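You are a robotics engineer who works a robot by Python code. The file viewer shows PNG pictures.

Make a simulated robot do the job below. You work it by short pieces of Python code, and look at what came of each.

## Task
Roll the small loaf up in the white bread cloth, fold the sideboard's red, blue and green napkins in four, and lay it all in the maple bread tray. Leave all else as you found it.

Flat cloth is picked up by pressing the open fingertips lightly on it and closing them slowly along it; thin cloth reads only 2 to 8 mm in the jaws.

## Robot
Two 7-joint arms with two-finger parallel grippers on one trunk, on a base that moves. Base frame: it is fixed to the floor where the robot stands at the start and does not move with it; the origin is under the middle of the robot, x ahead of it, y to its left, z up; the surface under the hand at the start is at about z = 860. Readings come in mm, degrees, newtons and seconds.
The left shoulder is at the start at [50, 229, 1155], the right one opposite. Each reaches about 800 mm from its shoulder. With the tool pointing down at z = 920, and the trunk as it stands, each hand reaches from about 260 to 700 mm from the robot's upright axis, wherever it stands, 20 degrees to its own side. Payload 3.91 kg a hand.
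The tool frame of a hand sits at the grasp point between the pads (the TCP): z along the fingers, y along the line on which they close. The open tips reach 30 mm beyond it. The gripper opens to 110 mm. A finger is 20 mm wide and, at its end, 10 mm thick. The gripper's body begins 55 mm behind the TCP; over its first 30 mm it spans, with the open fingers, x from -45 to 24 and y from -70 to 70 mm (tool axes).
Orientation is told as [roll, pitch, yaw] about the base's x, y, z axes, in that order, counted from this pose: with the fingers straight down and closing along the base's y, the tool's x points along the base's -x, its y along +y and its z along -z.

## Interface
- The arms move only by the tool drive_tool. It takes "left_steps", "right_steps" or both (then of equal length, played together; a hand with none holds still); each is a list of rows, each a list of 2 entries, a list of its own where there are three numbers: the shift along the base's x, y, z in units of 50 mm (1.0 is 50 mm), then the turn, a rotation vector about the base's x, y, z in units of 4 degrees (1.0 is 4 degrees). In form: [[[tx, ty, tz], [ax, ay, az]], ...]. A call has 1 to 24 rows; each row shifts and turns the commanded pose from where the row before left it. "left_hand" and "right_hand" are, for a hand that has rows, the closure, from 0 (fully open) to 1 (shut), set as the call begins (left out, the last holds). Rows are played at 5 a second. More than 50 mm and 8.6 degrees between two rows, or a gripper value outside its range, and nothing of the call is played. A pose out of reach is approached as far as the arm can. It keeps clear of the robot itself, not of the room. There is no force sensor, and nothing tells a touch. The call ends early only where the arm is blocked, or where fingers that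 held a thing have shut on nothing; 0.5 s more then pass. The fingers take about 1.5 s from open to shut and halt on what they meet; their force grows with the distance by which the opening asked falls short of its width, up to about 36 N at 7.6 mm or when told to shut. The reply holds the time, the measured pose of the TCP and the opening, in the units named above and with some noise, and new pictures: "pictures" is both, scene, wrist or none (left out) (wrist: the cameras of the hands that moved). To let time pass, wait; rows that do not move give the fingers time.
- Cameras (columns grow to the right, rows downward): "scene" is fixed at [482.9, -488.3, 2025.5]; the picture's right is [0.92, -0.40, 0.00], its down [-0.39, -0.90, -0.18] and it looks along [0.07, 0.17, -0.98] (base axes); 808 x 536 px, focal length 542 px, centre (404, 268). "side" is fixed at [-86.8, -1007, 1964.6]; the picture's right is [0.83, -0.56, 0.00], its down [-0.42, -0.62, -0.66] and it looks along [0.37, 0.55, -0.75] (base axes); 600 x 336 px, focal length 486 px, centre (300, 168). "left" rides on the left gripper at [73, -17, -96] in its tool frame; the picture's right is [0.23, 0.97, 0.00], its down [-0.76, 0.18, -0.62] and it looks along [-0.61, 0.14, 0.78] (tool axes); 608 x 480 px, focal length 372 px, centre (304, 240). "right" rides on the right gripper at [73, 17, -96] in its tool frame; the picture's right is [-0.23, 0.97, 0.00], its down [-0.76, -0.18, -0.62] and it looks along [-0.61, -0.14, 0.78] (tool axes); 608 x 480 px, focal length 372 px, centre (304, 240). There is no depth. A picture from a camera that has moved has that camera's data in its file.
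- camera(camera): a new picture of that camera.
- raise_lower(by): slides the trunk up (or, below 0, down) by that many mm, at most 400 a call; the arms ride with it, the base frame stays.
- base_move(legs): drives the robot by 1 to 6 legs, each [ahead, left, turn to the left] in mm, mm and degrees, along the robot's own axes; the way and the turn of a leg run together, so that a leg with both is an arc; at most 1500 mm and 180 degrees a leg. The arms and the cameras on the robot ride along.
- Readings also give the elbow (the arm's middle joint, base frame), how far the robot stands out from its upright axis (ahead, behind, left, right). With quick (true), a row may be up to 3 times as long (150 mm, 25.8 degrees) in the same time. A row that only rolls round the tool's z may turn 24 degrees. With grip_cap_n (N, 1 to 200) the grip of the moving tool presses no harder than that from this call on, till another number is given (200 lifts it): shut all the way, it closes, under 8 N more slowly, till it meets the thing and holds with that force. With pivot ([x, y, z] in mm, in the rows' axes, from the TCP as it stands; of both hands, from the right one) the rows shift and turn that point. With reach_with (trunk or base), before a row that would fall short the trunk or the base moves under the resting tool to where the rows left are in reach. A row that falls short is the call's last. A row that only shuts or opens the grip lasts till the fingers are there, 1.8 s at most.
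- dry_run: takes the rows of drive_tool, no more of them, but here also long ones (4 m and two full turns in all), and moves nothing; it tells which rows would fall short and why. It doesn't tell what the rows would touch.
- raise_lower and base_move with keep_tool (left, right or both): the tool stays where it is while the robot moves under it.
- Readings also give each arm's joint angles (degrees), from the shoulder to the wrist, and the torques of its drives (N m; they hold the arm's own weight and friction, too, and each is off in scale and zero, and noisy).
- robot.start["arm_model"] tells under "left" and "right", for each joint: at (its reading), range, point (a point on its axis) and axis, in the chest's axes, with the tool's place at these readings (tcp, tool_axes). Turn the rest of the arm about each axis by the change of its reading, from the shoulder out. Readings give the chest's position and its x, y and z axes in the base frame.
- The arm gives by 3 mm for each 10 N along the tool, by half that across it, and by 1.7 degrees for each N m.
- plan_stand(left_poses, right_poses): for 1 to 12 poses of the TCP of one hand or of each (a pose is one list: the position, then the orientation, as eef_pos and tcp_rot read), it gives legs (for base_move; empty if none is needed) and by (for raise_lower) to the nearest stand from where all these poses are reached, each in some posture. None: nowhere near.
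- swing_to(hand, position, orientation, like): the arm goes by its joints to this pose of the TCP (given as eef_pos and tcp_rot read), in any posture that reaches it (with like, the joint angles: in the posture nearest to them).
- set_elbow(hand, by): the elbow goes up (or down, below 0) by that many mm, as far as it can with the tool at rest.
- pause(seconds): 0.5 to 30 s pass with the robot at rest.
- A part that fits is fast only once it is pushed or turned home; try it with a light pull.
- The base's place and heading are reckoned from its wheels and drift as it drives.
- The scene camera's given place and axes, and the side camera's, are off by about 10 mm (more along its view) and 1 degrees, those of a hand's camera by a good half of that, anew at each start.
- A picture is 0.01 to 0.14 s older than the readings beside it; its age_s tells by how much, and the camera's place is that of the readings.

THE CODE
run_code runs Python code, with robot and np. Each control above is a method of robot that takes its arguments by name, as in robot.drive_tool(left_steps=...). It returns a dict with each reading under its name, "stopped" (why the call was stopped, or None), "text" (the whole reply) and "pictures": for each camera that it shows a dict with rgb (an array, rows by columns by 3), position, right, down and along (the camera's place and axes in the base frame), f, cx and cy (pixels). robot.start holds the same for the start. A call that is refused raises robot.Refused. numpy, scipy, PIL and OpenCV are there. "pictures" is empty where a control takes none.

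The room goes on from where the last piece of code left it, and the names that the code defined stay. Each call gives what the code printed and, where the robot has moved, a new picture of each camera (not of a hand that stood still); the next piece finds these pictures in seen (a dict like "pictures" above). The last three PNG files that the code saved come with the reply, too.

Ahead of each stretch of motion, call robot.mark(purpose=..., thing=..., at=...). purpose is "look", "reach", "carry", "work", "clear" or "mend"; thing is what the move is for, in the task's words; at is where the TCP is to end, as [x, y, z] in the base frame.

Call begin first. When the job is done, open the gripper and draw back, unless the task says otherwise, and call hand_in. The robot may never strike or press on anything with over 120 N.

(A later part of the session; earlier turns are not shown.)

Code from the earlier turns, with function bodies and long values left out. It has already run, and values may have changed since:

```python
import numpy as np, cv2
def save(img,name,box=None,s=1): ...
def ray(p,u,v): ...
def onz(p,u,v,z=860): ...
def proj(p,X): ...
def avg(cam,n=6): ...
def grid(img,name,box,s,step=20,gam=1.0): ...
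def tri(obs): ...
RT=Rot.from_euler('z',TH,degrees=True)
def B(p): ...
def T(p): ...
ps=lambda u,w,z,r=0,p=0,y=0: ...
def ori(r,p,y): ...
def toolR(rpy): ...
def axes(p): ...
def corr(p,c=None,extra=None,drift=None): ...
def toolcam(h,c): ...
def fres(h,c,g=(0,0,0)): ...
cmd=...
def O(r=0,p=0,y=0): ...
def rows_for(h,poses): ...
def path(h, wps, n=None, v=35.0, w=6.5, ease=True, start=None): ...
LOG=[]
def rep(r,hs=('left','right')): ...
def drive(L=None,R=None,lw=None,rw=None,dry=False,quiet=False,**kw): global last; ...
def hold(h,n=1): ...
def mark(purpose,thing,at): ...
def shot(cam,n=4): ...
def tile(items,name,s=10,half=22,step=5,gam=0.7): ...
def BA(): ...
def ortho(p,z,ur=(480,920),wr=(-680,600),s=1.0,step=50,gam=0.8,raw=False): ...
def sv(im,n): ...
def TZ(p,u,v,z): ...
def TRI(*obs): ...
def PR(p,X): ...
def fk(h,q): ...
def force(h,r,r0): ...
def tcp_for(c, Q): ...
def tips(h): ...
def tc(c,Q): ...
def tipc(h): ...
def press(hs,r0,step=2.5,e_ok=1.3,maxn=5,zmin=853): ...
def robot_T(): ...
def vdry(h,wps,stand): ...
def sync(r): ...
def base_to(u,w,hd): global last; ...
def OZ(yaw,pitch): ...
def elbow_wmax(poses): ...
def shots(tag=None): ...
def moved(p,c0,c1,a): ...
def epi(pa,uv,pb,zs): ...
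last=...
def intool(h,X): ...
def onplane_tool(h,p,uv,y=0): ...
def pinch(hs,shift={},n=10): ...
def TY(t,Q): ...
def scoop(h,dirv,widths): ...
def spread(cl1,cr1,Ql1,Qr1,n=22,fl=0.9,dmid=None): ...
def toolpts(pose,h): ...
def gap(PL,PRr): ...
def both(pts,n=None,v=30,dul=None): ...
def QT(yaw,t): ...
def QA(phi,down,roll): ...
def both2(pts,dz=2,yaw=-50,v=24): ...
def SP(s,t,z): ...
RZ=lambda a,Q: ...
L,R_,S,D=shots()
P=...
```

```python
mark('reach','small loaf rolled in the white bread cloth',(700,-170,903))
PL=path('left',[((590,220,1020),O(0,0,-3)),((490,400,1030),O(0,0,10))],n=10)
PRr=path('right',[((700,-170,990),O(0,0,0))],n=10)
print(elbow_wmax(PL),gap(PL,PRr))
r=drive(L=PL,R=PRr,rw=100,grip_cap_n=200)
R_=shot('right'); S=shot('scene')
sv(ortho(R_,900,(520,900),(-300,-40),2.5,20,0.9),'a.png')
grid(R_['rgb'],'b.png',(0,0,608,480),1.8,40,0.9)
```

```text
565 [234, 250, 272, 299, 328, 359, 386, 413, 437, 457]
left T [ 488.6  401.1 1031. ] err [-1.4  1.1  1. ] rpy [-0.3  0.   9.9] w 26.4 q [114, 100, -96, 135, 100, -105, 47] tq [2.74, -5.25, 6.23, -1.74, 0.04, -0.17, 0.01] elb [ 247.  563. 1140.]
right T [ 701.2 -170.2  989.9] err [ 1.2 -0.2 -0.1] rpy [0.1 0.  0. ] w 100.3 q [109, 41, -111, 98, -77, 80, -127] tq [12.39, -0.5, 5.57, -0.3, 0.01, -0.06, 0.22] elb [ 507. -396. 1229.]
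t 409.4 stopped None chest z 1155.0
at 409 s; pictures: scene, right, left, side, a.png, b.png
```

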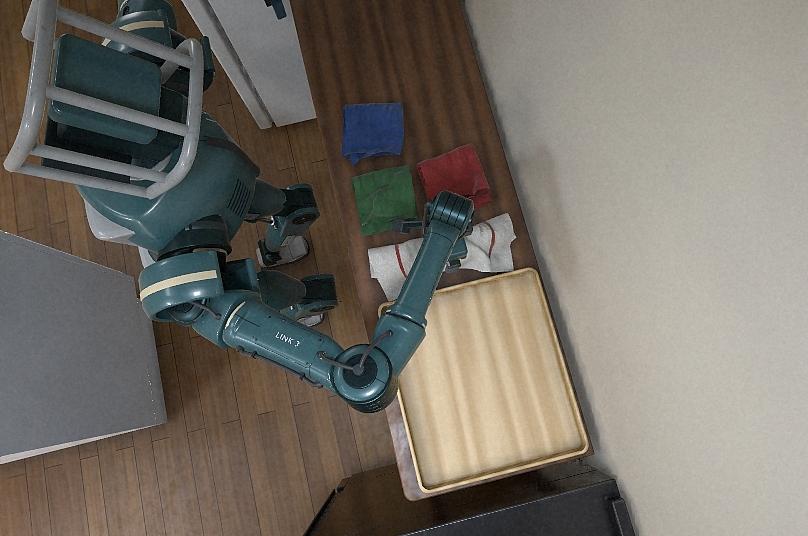

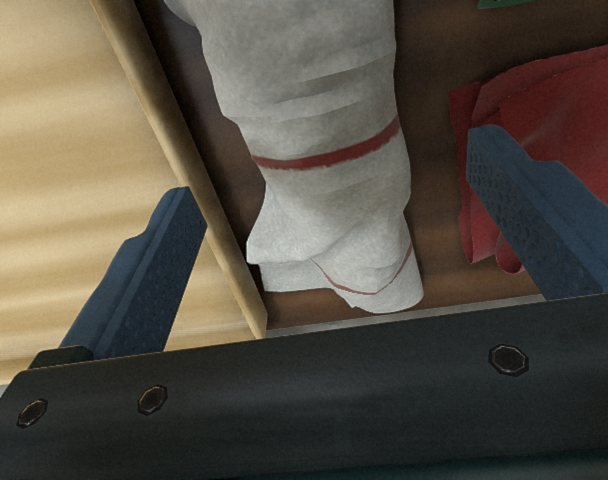

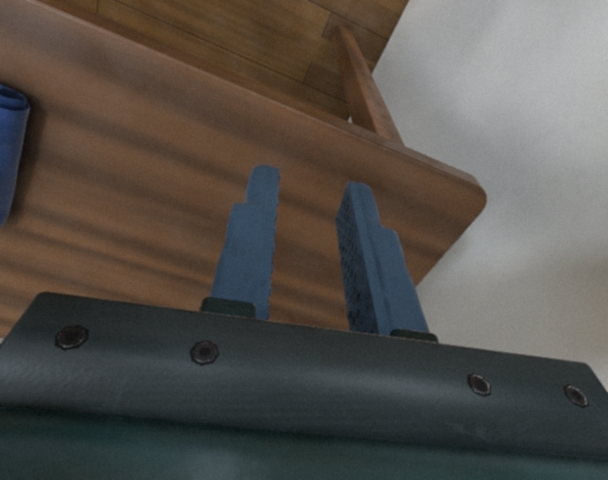

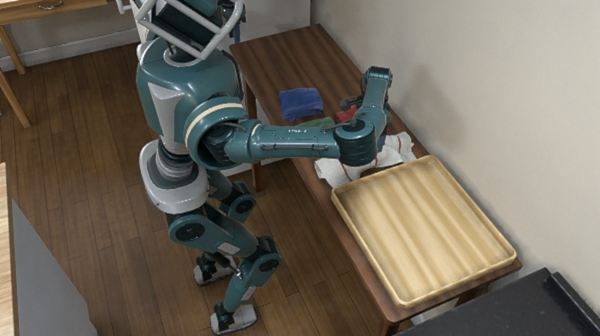

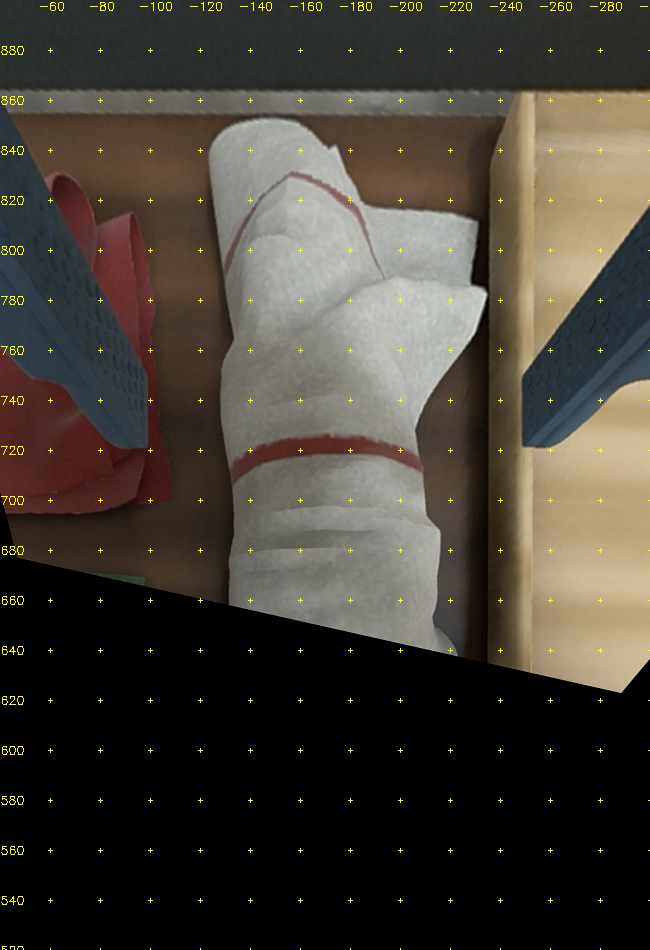

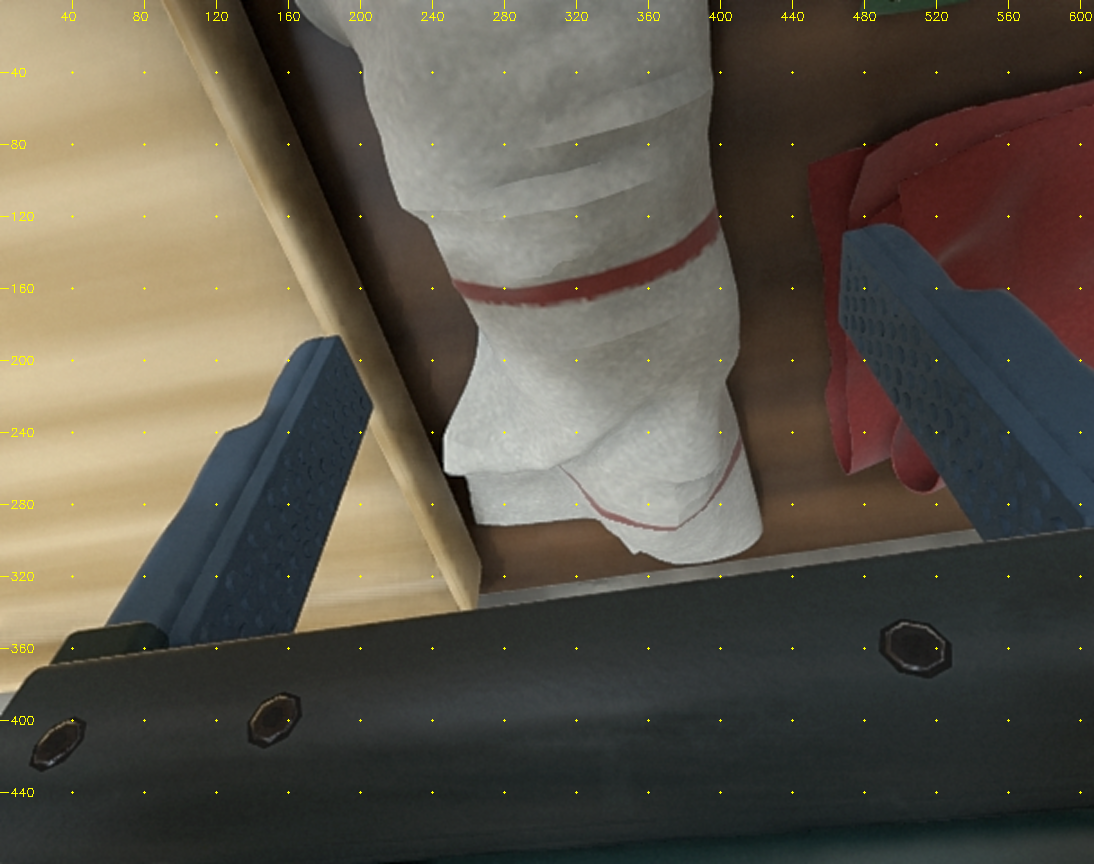

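```python
r=drive(R=path('right',[((699,-172,960),None),((699,-172,903),None)],v=25))
r0=r
r=drive(R=hold('right',1),rw=0,grip_cap_n=4)
print(r['text'][:600])
if r['right_gripper_width']>76:
    r=drive(R=hold('right',4))
R_=shot('right')
```

```text
right T [ 699.3 -171.9  902.5] err [ 0.3  0.1 -0.5] rpy [ 0.  -0.1 -0.1] w 100.3 q [101, 40, -116, 98, -84, 70, -125] tq [12.27, 0.02, 5.54, 0.37, 0.18, 0.13, 0.21] elb [ 519. -392. 1191.]
t 410.8 stopped None chest z 1153.8
right T [ 699.2 -172.   902.9] err [ 0.2 -0.  -0.1] rpy [ 0.  -0.2 -0.1] w 70.1 q [101, 40, -116, 98, -84, 70, -125] tq [12.14, -0.54, 5.57, 0.13, 0.13, -0.01, 0.21] elb [ 519. -392. 1191.]
t 413.1 stopped None chest z 1153.9
time_s: 413.1
left_eef_pos: [551.1, 310.0, 1031.1]
left_tcp_rot: [-0.3, 0.0, -0.1]
left_gripper_width: 26.4
left_joint angles: [116.3, 99.3, -98.1, 135.3, 100.2, -105.2, 47.7]
left_joint torques: [3.0, -5.17, 6.12, -1.31, 0.1, -0.06, 0.01]
left_elbow: [343.0, 511.1, 1137.8]
right_eef_pos: [658.7, -290.8, 902.9]
right_tcp_rot: [0.0, -0.2, -10.1]
right_gripper_width: 70.1
right_joint angles: [100.7, 40.4, -115.7, 98.0, -84.3, 70.4, -125.1]
right_joint torques: [12.14, -0.54, 5.57, 0.13, 0.13, -0.01, 0.21]
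right_elbow: [442.8, -476.0, 1191.0]
right joints allow a turn about the tool's z of: [300.
at 413 s; pictures: scene, right, side
```

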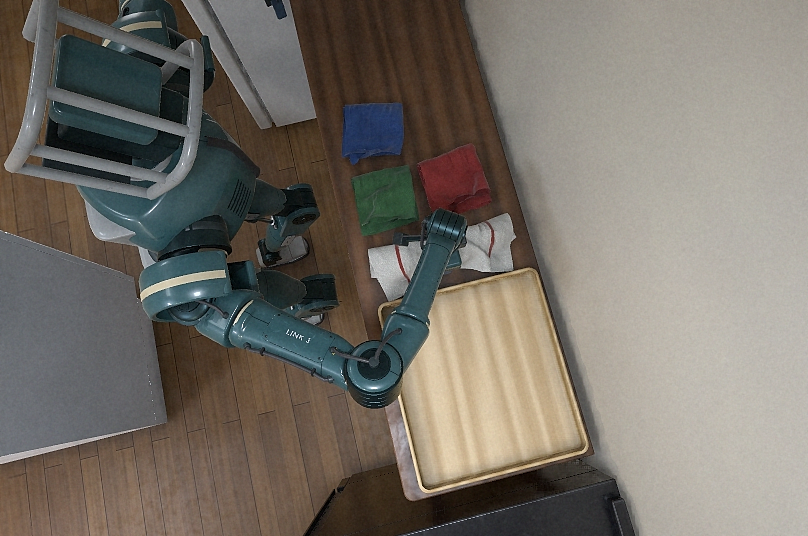

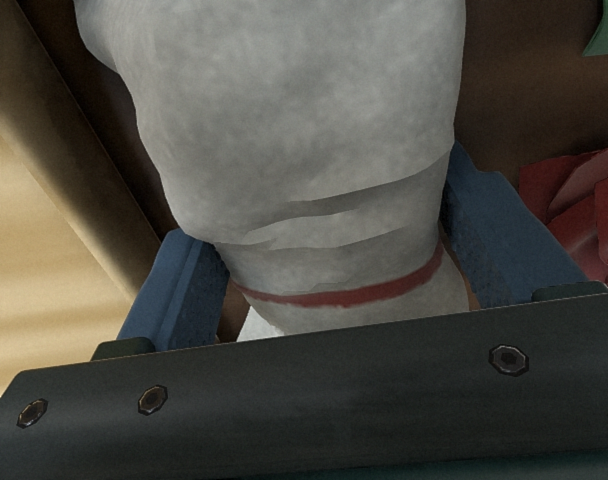

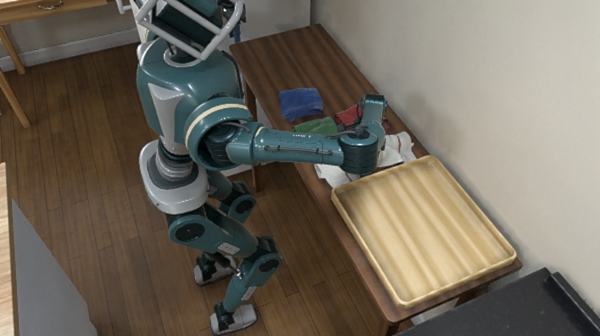

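```python
mark('carry','small loaf rolled in the white bread cloth',(815,-436,911))
r=drive(R=path('right',[((699,-172,975),None)],n=6))
R_=shot('right'); D=shot('side'); S=shot('scene')
grid(D['rgb'],'a.png',(290,90,470,230),5,20,0.8)
grid(S['rgb'],'b.png',(340,170,560,330),4,20,0.8)
```

```text
right T [ 699.2 -172.2  975.5] err [ 0.2 -0.2  0.5] rpy [0. 0. 0.] w 69.8 q [108, 42, -112, 99, -78, 78, -127] tq [12.08, -0.58, 6.1, -0.98, -0.01, 0.13, 0.23] elb [ 508. -397. 1223.]
t 414.8 stopped None chest z 1155.3
at 415 s; pictures: scene, right, side, a.png, b.png
```

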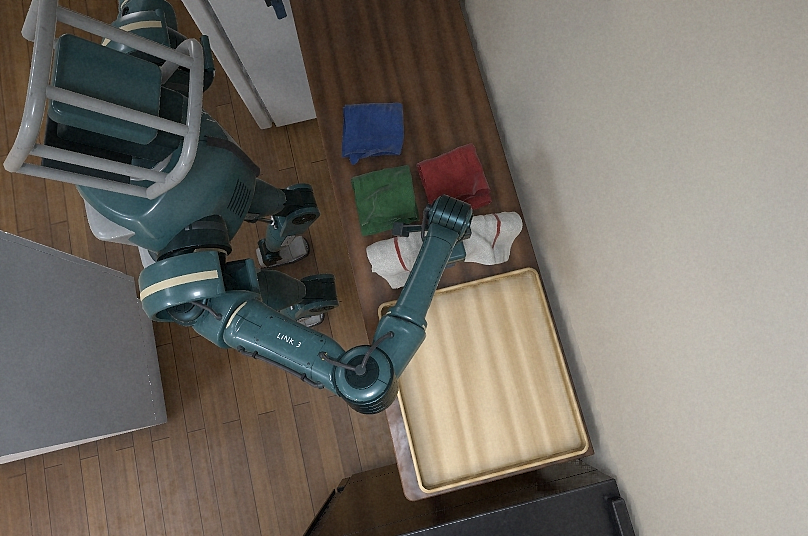

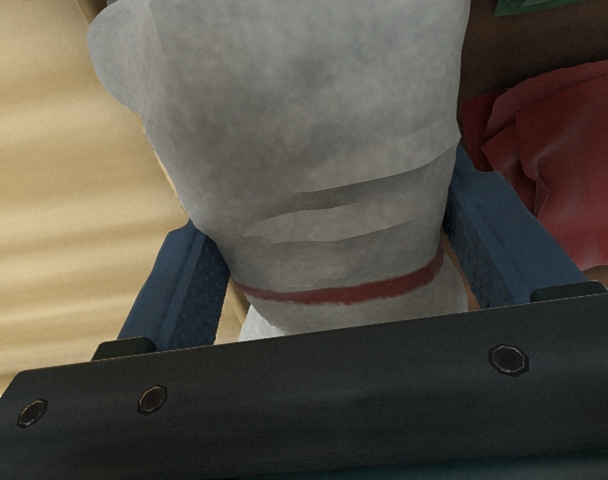

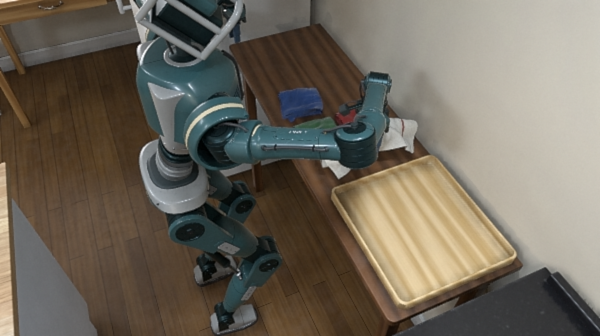

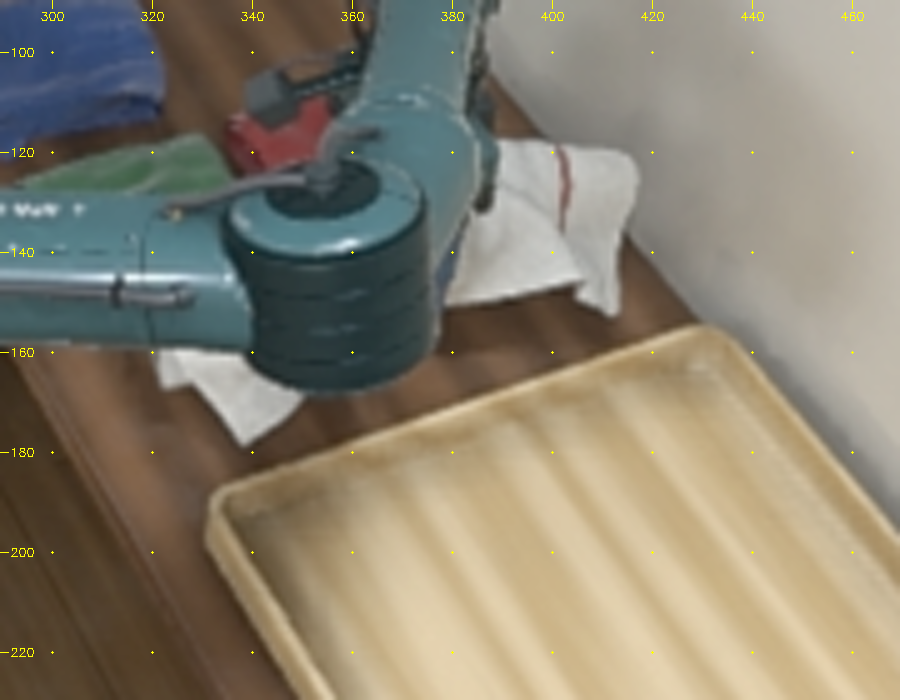

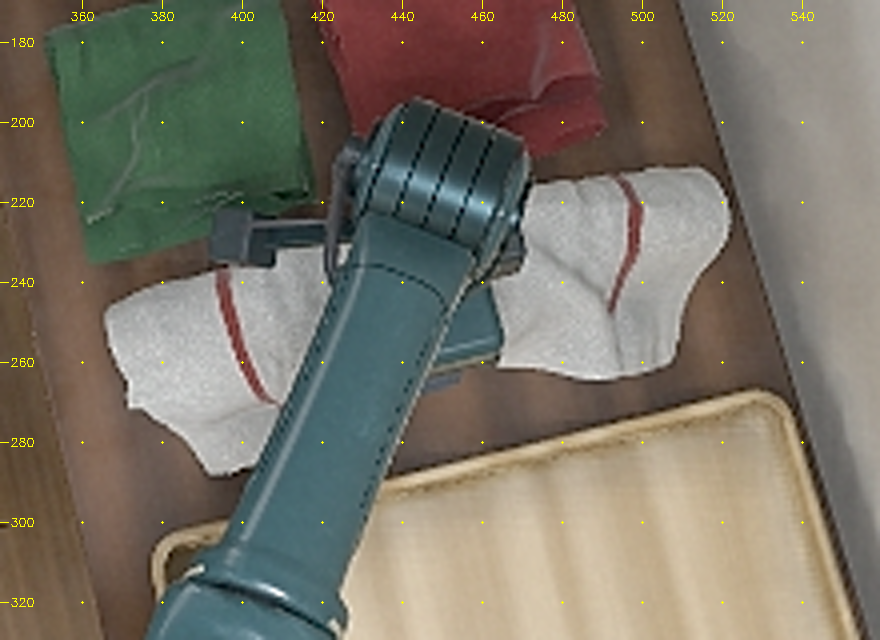

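```python
P=path('right',[((712,-265,1000),O(0,0,-30)),((765,-395,995),O(0,0,-75)),((800,-436,970),O(0,0,-90))],v=28,w=6)
print(len(P),drive(R=P,dry=True))
r=drive(R=P)
R_=shot('right'); D=shot('side'); S=shot('scene')
sv(ortho(S,945,(500,950),(-700,-200),2,50,1.0),'a.png')
grid(D['rgb'],'b.png',(320,110,540,320),4,20,0.8)
```

```text
19 every row is in reach
right T [ 800.8 -435.9  969.9] err [ 0.8  0.1 -0.1] rpy [  0.2   0.  -90. ] w 69.8 q [101, 45, -115, 47, -72, 83, -91] tq [14.52, -1.16, 3.96, -0.98, -0.03, -0.11, 0.24] elb [ 502. -412. 1191.]
t 419.4 stopped None chest z 1154.1
at 420 s; pictures: scene, right, side, a.png, b.png
```

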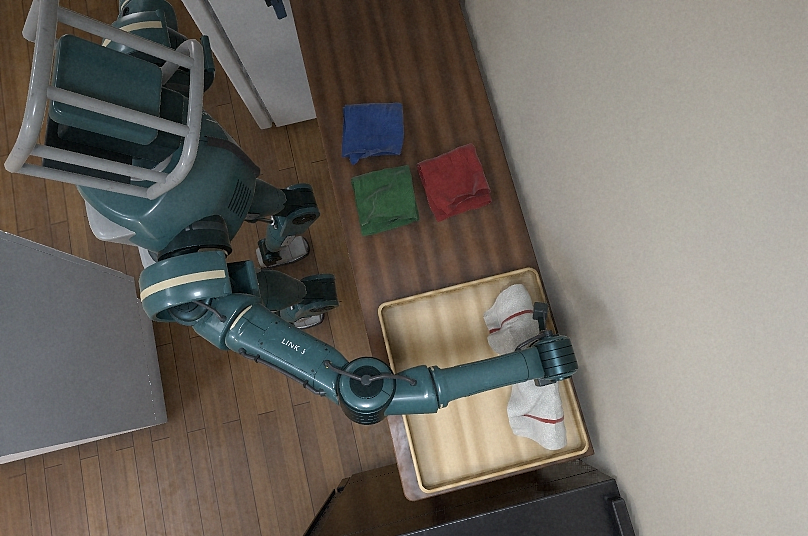

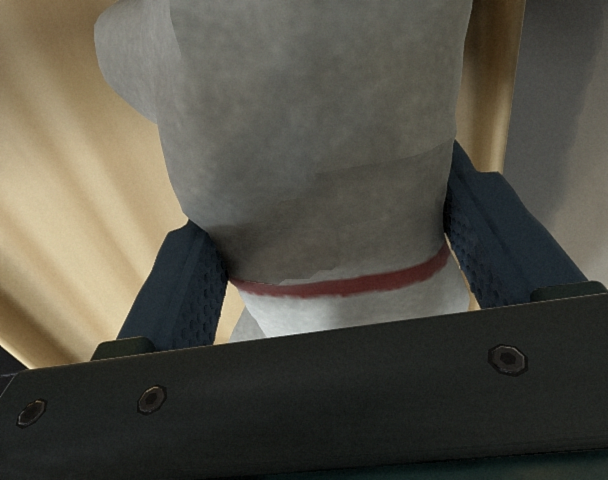

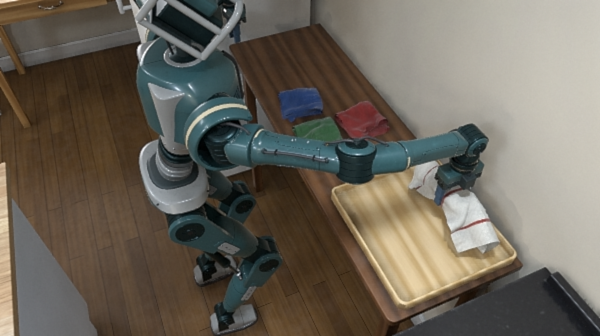

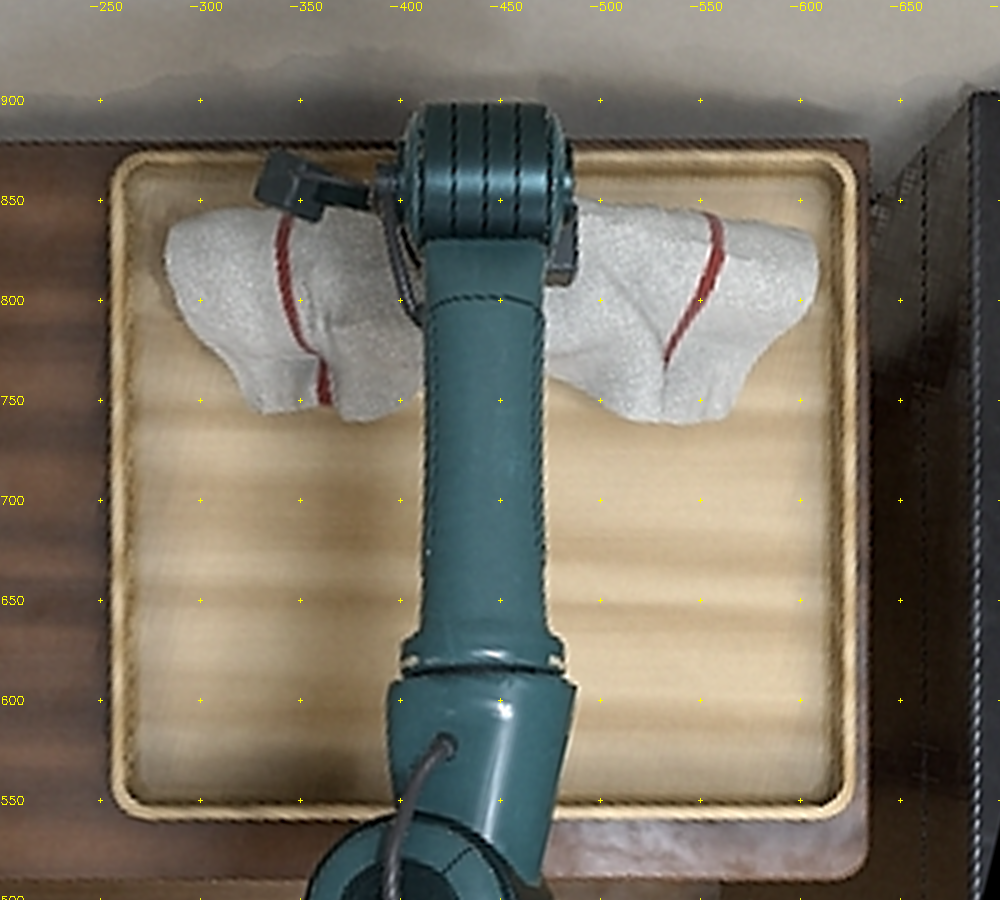

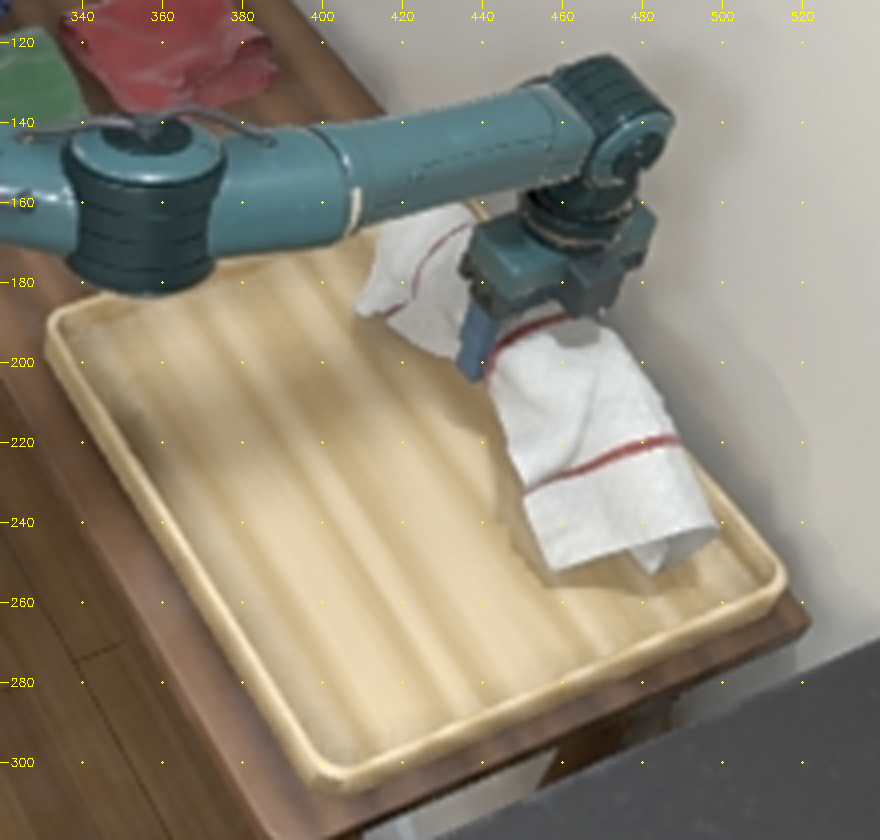

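```python
r=drive(R=path('right',[((810,-436,940),None),((817,-436,916),None)],n=6)); r0=r
R1=shot('right')
r=drive(R=path('right',[((817,-436,910),None)],n=2)); print(force('right',r,r0))
R_=shot('right'); D=shot('side'); S=shot('scene')
sv(np.hstack([R1['rgb'],R_['rgb']]),'a.png')
grid(D['rgb'],'b.png',(320,110,540,320),4,20,0.8)
```

```text
right T [ 817.2 -436.3  915.3] err [ 0.2 -0.3 -0.7] rpy [  0.2   0.1 -90. ] w 69.8 q [92, 40, -114, 36, -71, 79, -96] tq [15.22, -0.05, 3.19, -1.17, 0.01, -0.06, 0.24] elb [ 524. -388. 1157.]
t 421.4 stopped None chest z 1154.1
right T [ 817.4 -436.6  910.2] err [ 0.4 -0.6  0.2] rpy [  0.2   0.1 -90. ] w 69.8 q [92, 39, -114, 36, -71, 78, -96] tq [14.66, -0.38, 3.17, -1.41, 0.09, -0.09, 0.18] elb [ 525. -388. 1154.]
t 422.1 stopped None chest z 1154.1
[-1.07838305  0.09024776  1.37136771]
at 422 s; pictures: scene, right, side, a.png, b.png
```

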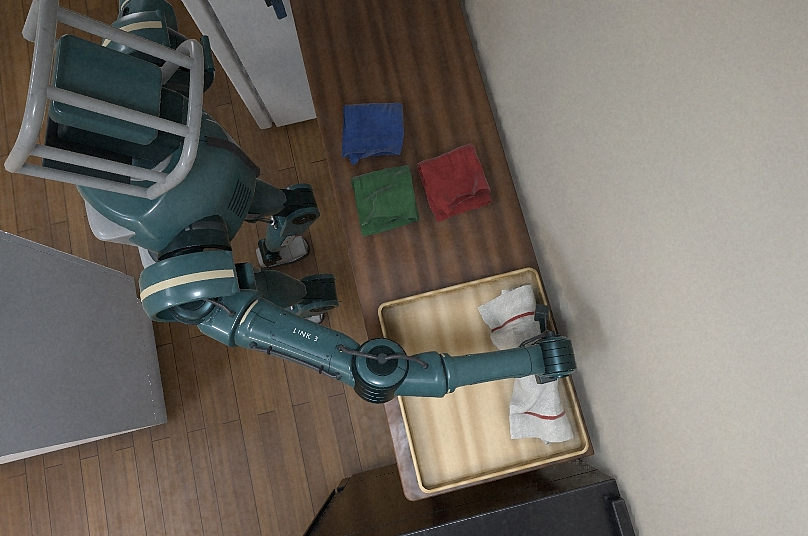

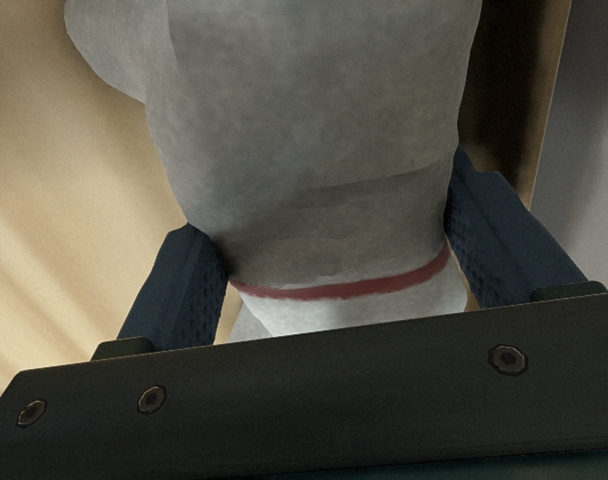

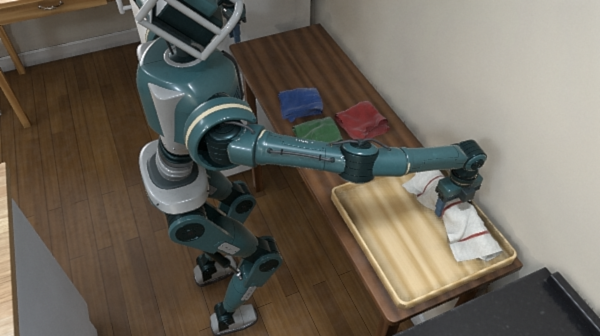

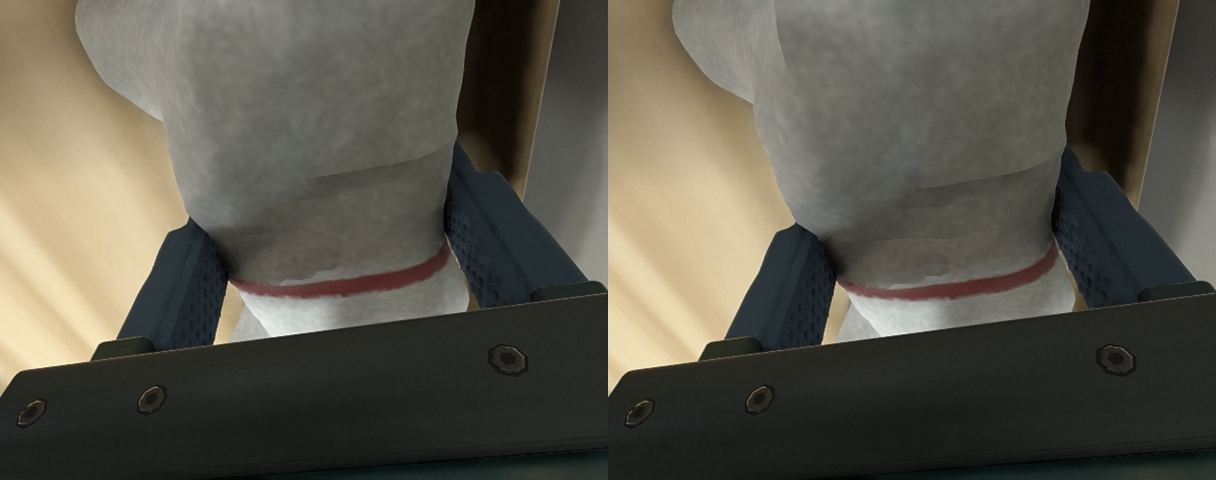

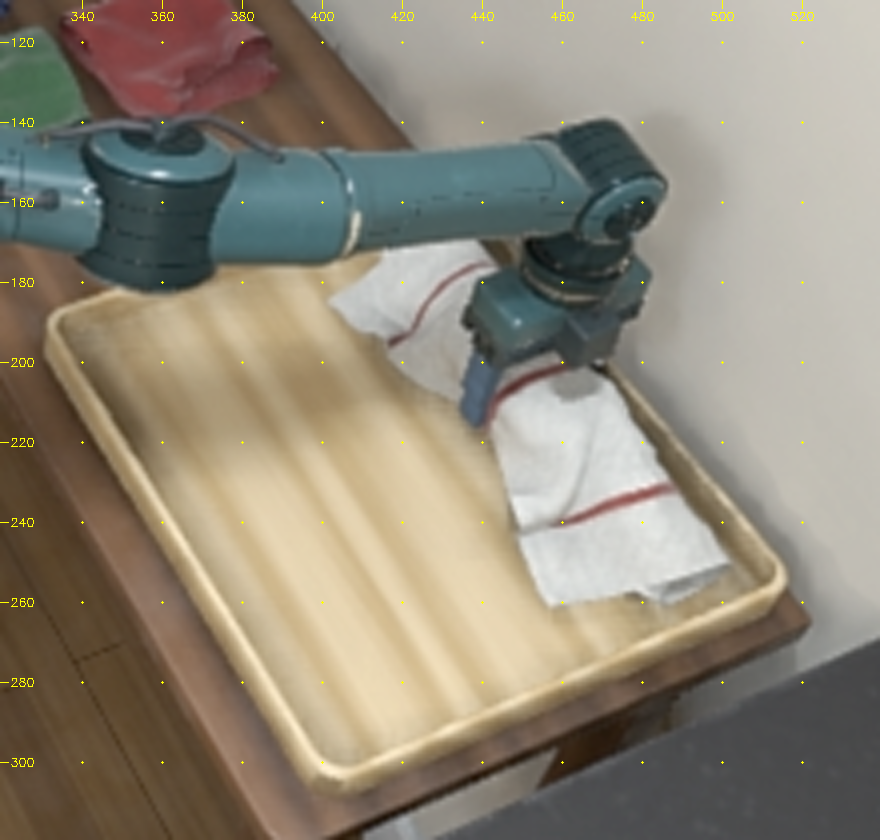

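```python
mark('clear','small loaf rolled in the white bread cloth',(810,-430,990))
r=drive(R=path('right',[((817,-436,908.5),None)],n=3),rw=92,grip_cap_n=200)
r=drive(R=path('right',[((816,-436,950),None),((812,-434,990),None)],n=4))
R_=shot('right'); D=shot('side'); S=shot('scene')
sv(ortho(S,866,(500,950),(-680,260),1.4,50,1.0),'a.png')
grid(D['rgb'],'b.png',(320,110,540,320),4,20,0.8)
for i,x in enumerate(LOG):
    for h in ('left','right'):
        w=x[h+'_gripper_width']; p=T(x[h+'_eef_pos'])
        if 0<i and p[2]<900 and abs(w-LOG[i-1][h+'_gripper_width'])>2 and x['time_s']>230:
            Q=RT.inv()*ori(*x[h+'_tcp_rot']); print(i,x['time_s'],h,p.round(1),Q.as_euler('xyz',degrees=True).round(1),w)
```

```text
right T [ 817.6 -436.4  908. ] err [ 0.6 -0.4 -0.5] rpy [  0.2   0.1 -90. ] w 91.9 q [92, 39, -113, 36, -71, 78, -96] tq [14.1, -0.49, 2.99, -1.41, 0.09, -0.04, 0.18] elb [ 525. -387. 1153.]
t 423.6 stopped None chest z 1154.1
right T [ 812.4 -434.1  990.3] err [ 0.4 -0.1  0.3] rpy [  0.3   0.  -89.9] w 91.9 q [102, 42, -116, 41, -70, 85, -94] tq [13.5, -1.36, 3.27, -1.61, 0.07, 0.09, 0.12] elb [ 514. -397. 1198.]
t 424.7 stopped None chest z 1154.3
125 263.1 left [581.6 169.3 891.6] [ -0.2  -0.1 -89.9] 13.9
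126 263.9 left [574.7 169.3 891.1] [ -0.2  -0.1 -89.9] 27.8
133 270.9 left [614.8 163.1 888.3] [-1.3 -0.4  2.9] 41.8
134 271.7 left [614.8 157.8 888.4] [-1.2  0.1  2.9] 31.7
135 272.5 left [614.3 153.3 888.3] [-1.2 -0.   2.8] 21.6
136 273.3 left [614.1 148.7 888.5] [-1.2 -0.1  2.8] 12.5
137 274.2 left [614.  142.3 888.7] [-1.1 -0.1  2.7] 10.1
140 278.8 left [614.3 144.6 898.7] [-1.4  0.1  2.8] 2.4
145 289.0 left [531.   34.6 897. ] [ -0.1 -18.3 -24.9] 1.7
151 296.5 left [528.8  15.9 893.8] [-0.1 -0.2  0.1] 43.7
154 298.3 left [529.7  15.8 889.3] [-0.  -0.2  0.1] 33.8
155 298.9 left [530.8  16.  889.2] [ 0.2 -0.2  0.2] 24.0
156 299.5 left [531.6  15.8 889.5] [-0.2 -0.2  0.2] 14.2
157 304.7 left [531.7  15.8 889.5] [-0.1 -0.2  0.2] 2.6
160 309.0 left [545.6 -72.1 899.7] [ 0.  -0.2 30.1] 23.5
167 319.4 left [732.7 445.3 887.4] [ 0.1 -0.2 45.2] 28.8
168 320.1 left [734.5 446.8 887.2] [ 0.  -0.2 45.2] 15.4
169 320.8 left [735.1 447.7 887.2] [-0.3  0.  45.1] 1.9
172 324.6 left [721.7 449.1 891.2] [ 0.  0. 41.] 39.6
175 326.4 left [722.  448.4 887.1] [-0.5 -0.4 40.9] 26.4
176 327.2 left [722.6 448.8 887.2] [-0.2 -0.2 40.8] 13.7
177 332.4 left [722.8 449.6 887.3] [ 0.1 -0.1 40.8] 2.4
198 389.4 left [602.5 348.3 893.1] [  0.   -0.1 -55.2] 30.2
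201 395.0 left [639.4 329.9 892.5] [-1.3 -0.1 -7.9] 60.2
205 397.3 left [639.6 324.6 888.1] [-1.1 -0.2 -7.8] 46.3
206 397.8 left [638.5 317.5 888.1] [-1.1 -0.3 -7.9] 36.0
207 398.5 left [637.6 311.7 888.1] [-1.5 -0.  -7.9] 23.5
208 399.1 left [636.9 307.3 888.2] [-1.4 -0.1 -7.9] 13.2
209 399.8 left [635.5 301.1 888.5] [-1.3 -0.3 -7.9] 3.6
at 425 s; pictures: scene, right, side, a.png, b.png
```

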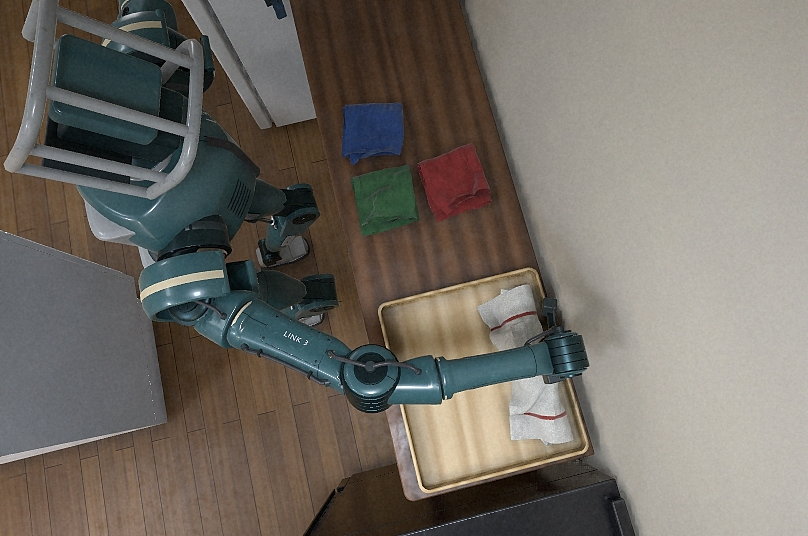

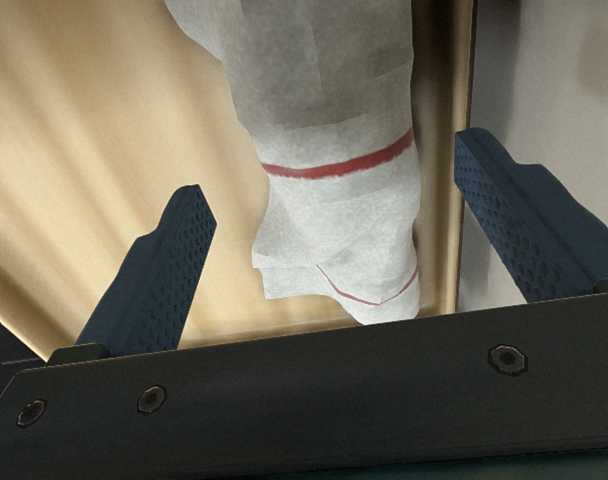

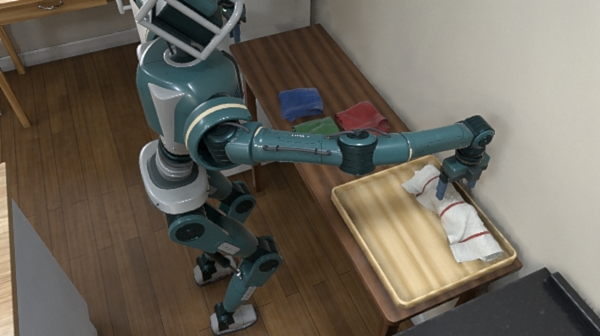

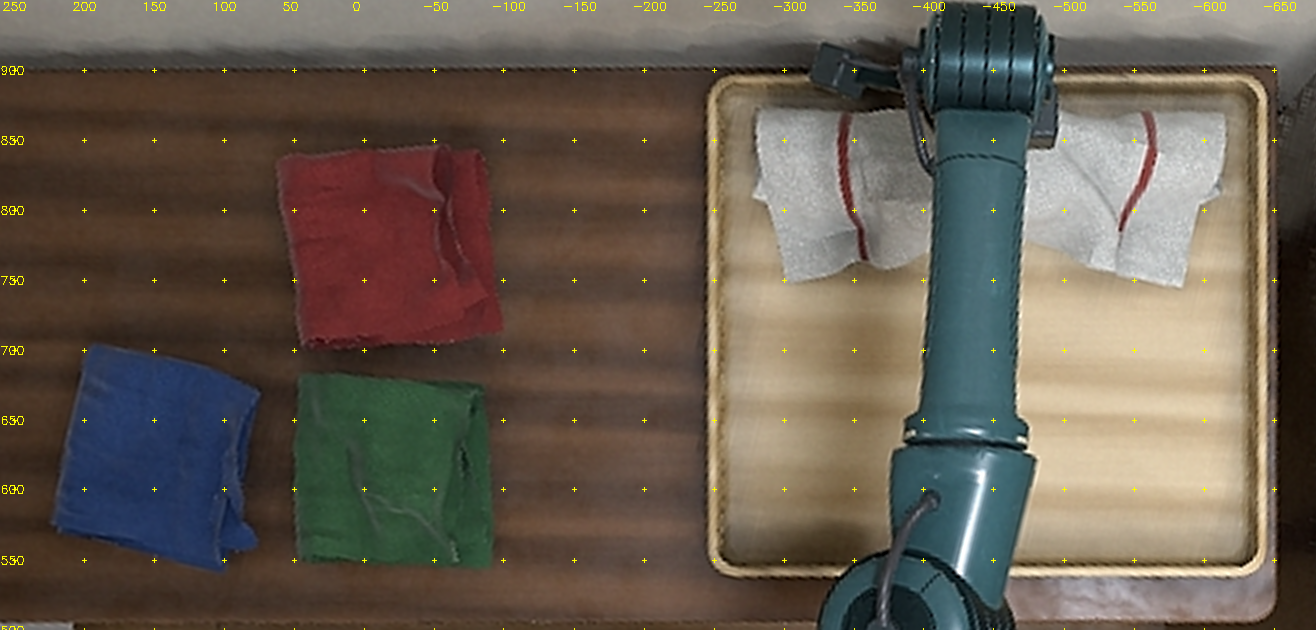

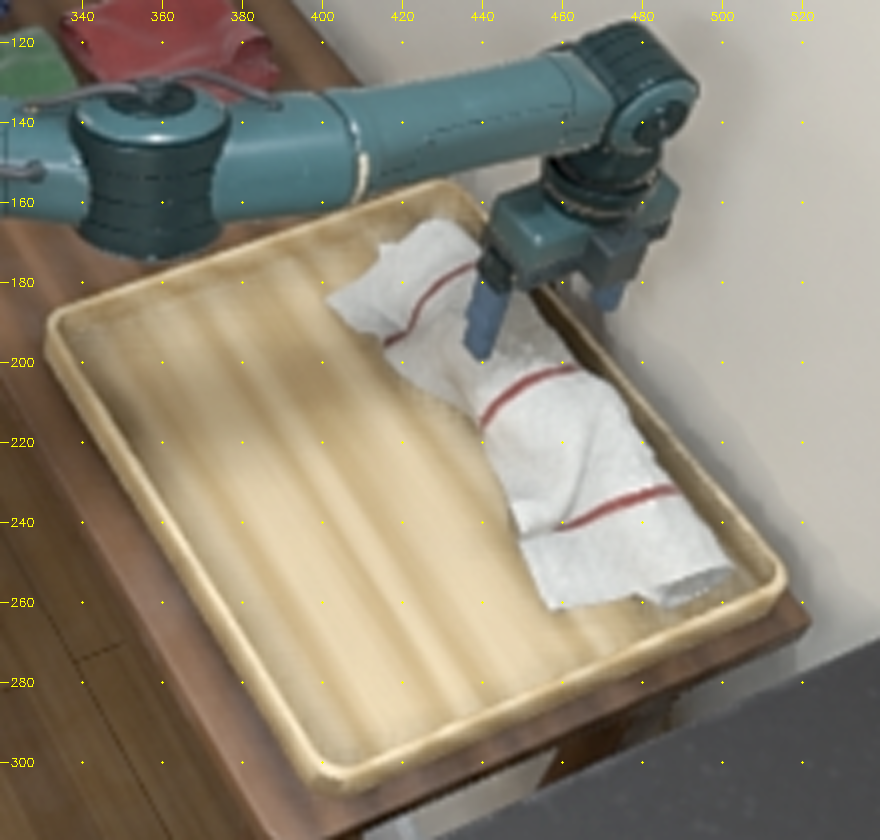

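```python
mark('reach','green napkin',(616,25,895))
Qg=O(-1.8,0,0)
P=path('right',[((730,-280,1005),O(0,0,-58)),((640,-50,990),O(-1,0,-12)),((616,24,950),Qg)],v=42,w=7.5)
print(len(P),drive(R=P,dry=True))
r=drive(R=P,rw=58)
R_=shot('right'); S=shot('scene')
sv(ortho(R_,866,(540,760),(-110,130),4,20,0.7),'a.png')
sv(ortho(S,866,(500,950),(-680,260),1.4,50,1.0),'b.png')
```

```text
16 every row is in reach
right T [617.   24.1 949.7] err [ 1.   0.1 -0.3] rpy [-1.8  0.1 -0.1] w 57.8 q [105, 13, -109, 102, -79, 74, -95] tq [11.21, 0.66, 5.56, -0.7, 0.18, 0.13, 0.14] elb [ 572. -255. 1226.]
t 428.4 stopped None chest z 1155.2
at 428 s; pictures: scene, right, side, a.png, b.png
```

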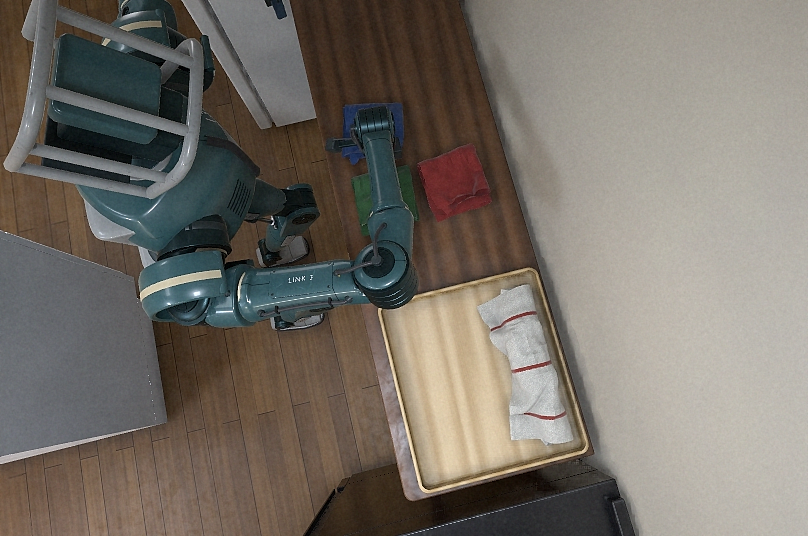

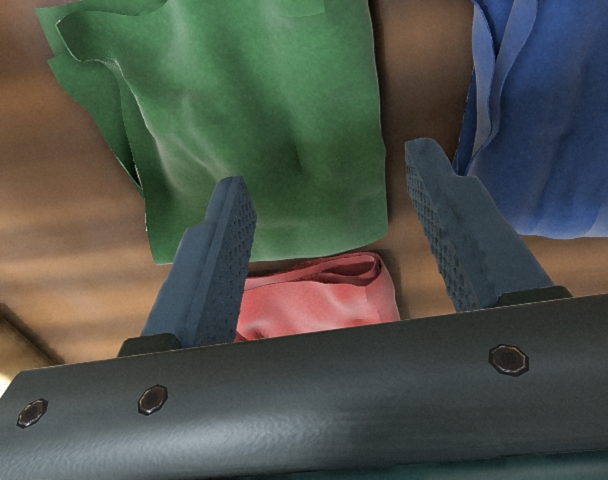

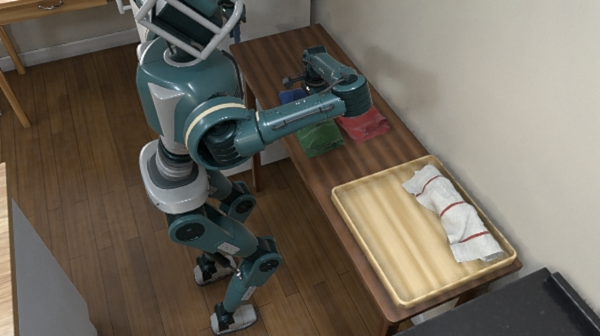

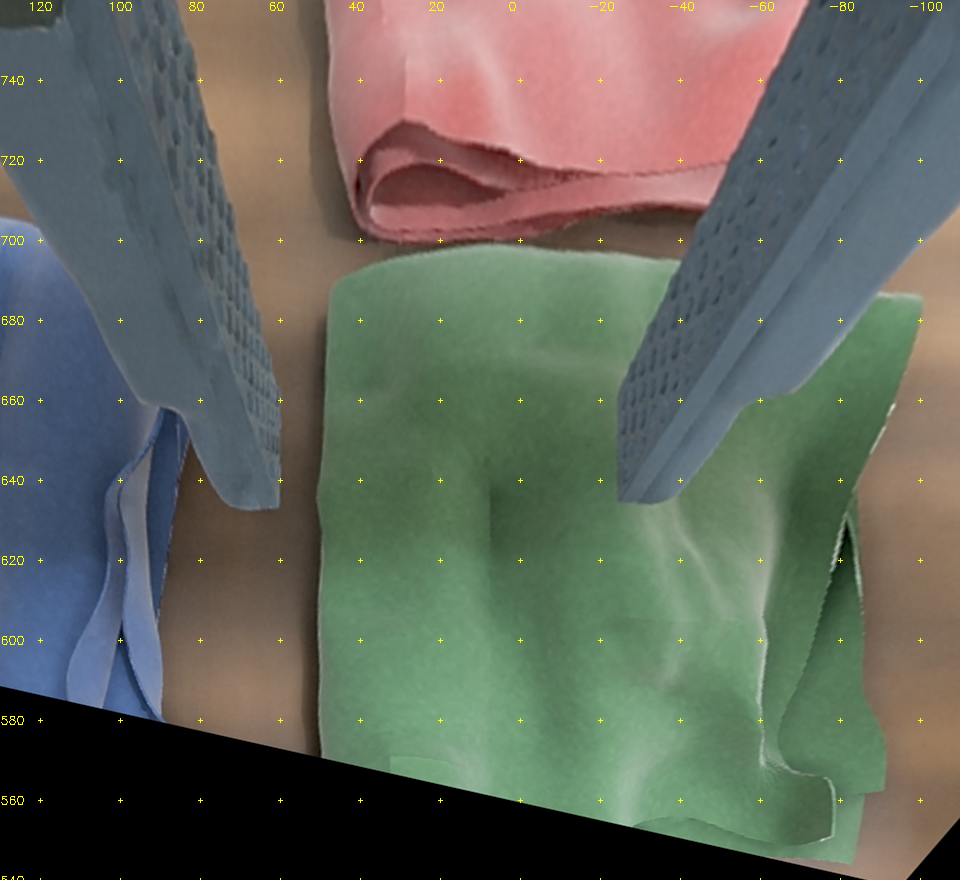

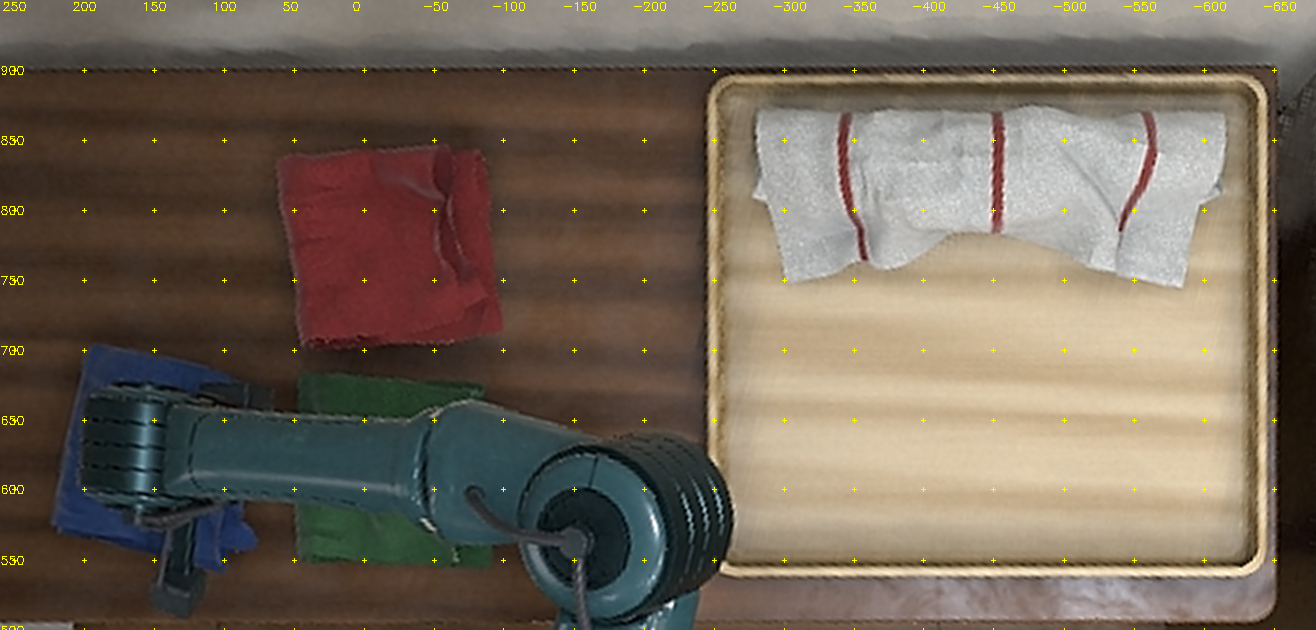

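```python
r=drive(R=path('right',[((616,29,915),None),((616,29,900),None)],n=4)); r0=r
r=press(['right'],r0,step=2.5,maxn=5)
R_=shot('right')
grid(R_['rgb'],'a.png',(60,0,560,340),2.2,40,0.8)
```

```text
right T [616.8  28.7 900. ] err [ 0.8 -0.3  0. ] rpy [-1.8  0.1 -0.2] w 57.8 q [99, 11, -112, 100, -84, 70, -94] tq [11.71, 1.16, 5.18, 0.18, 0.04, -0.01, 0.2] elb [ 579. -243. 1198.]
t 429.6 stopped None chest z 1155.2
right tip z 867.5 F [-0.8 -2.   1.7] err [ 1.1 -0.4  0. ]
right tip z 865.0 F [-0.8 -2.1  2.9] err [ 1.2 -0.5  0.5]
right tip z 862.5 F [-1.2 -2.9  8.1] err [ 1.2 -0.4  2.7]
at 431 s; pictures: scene, right, side, a.png
```

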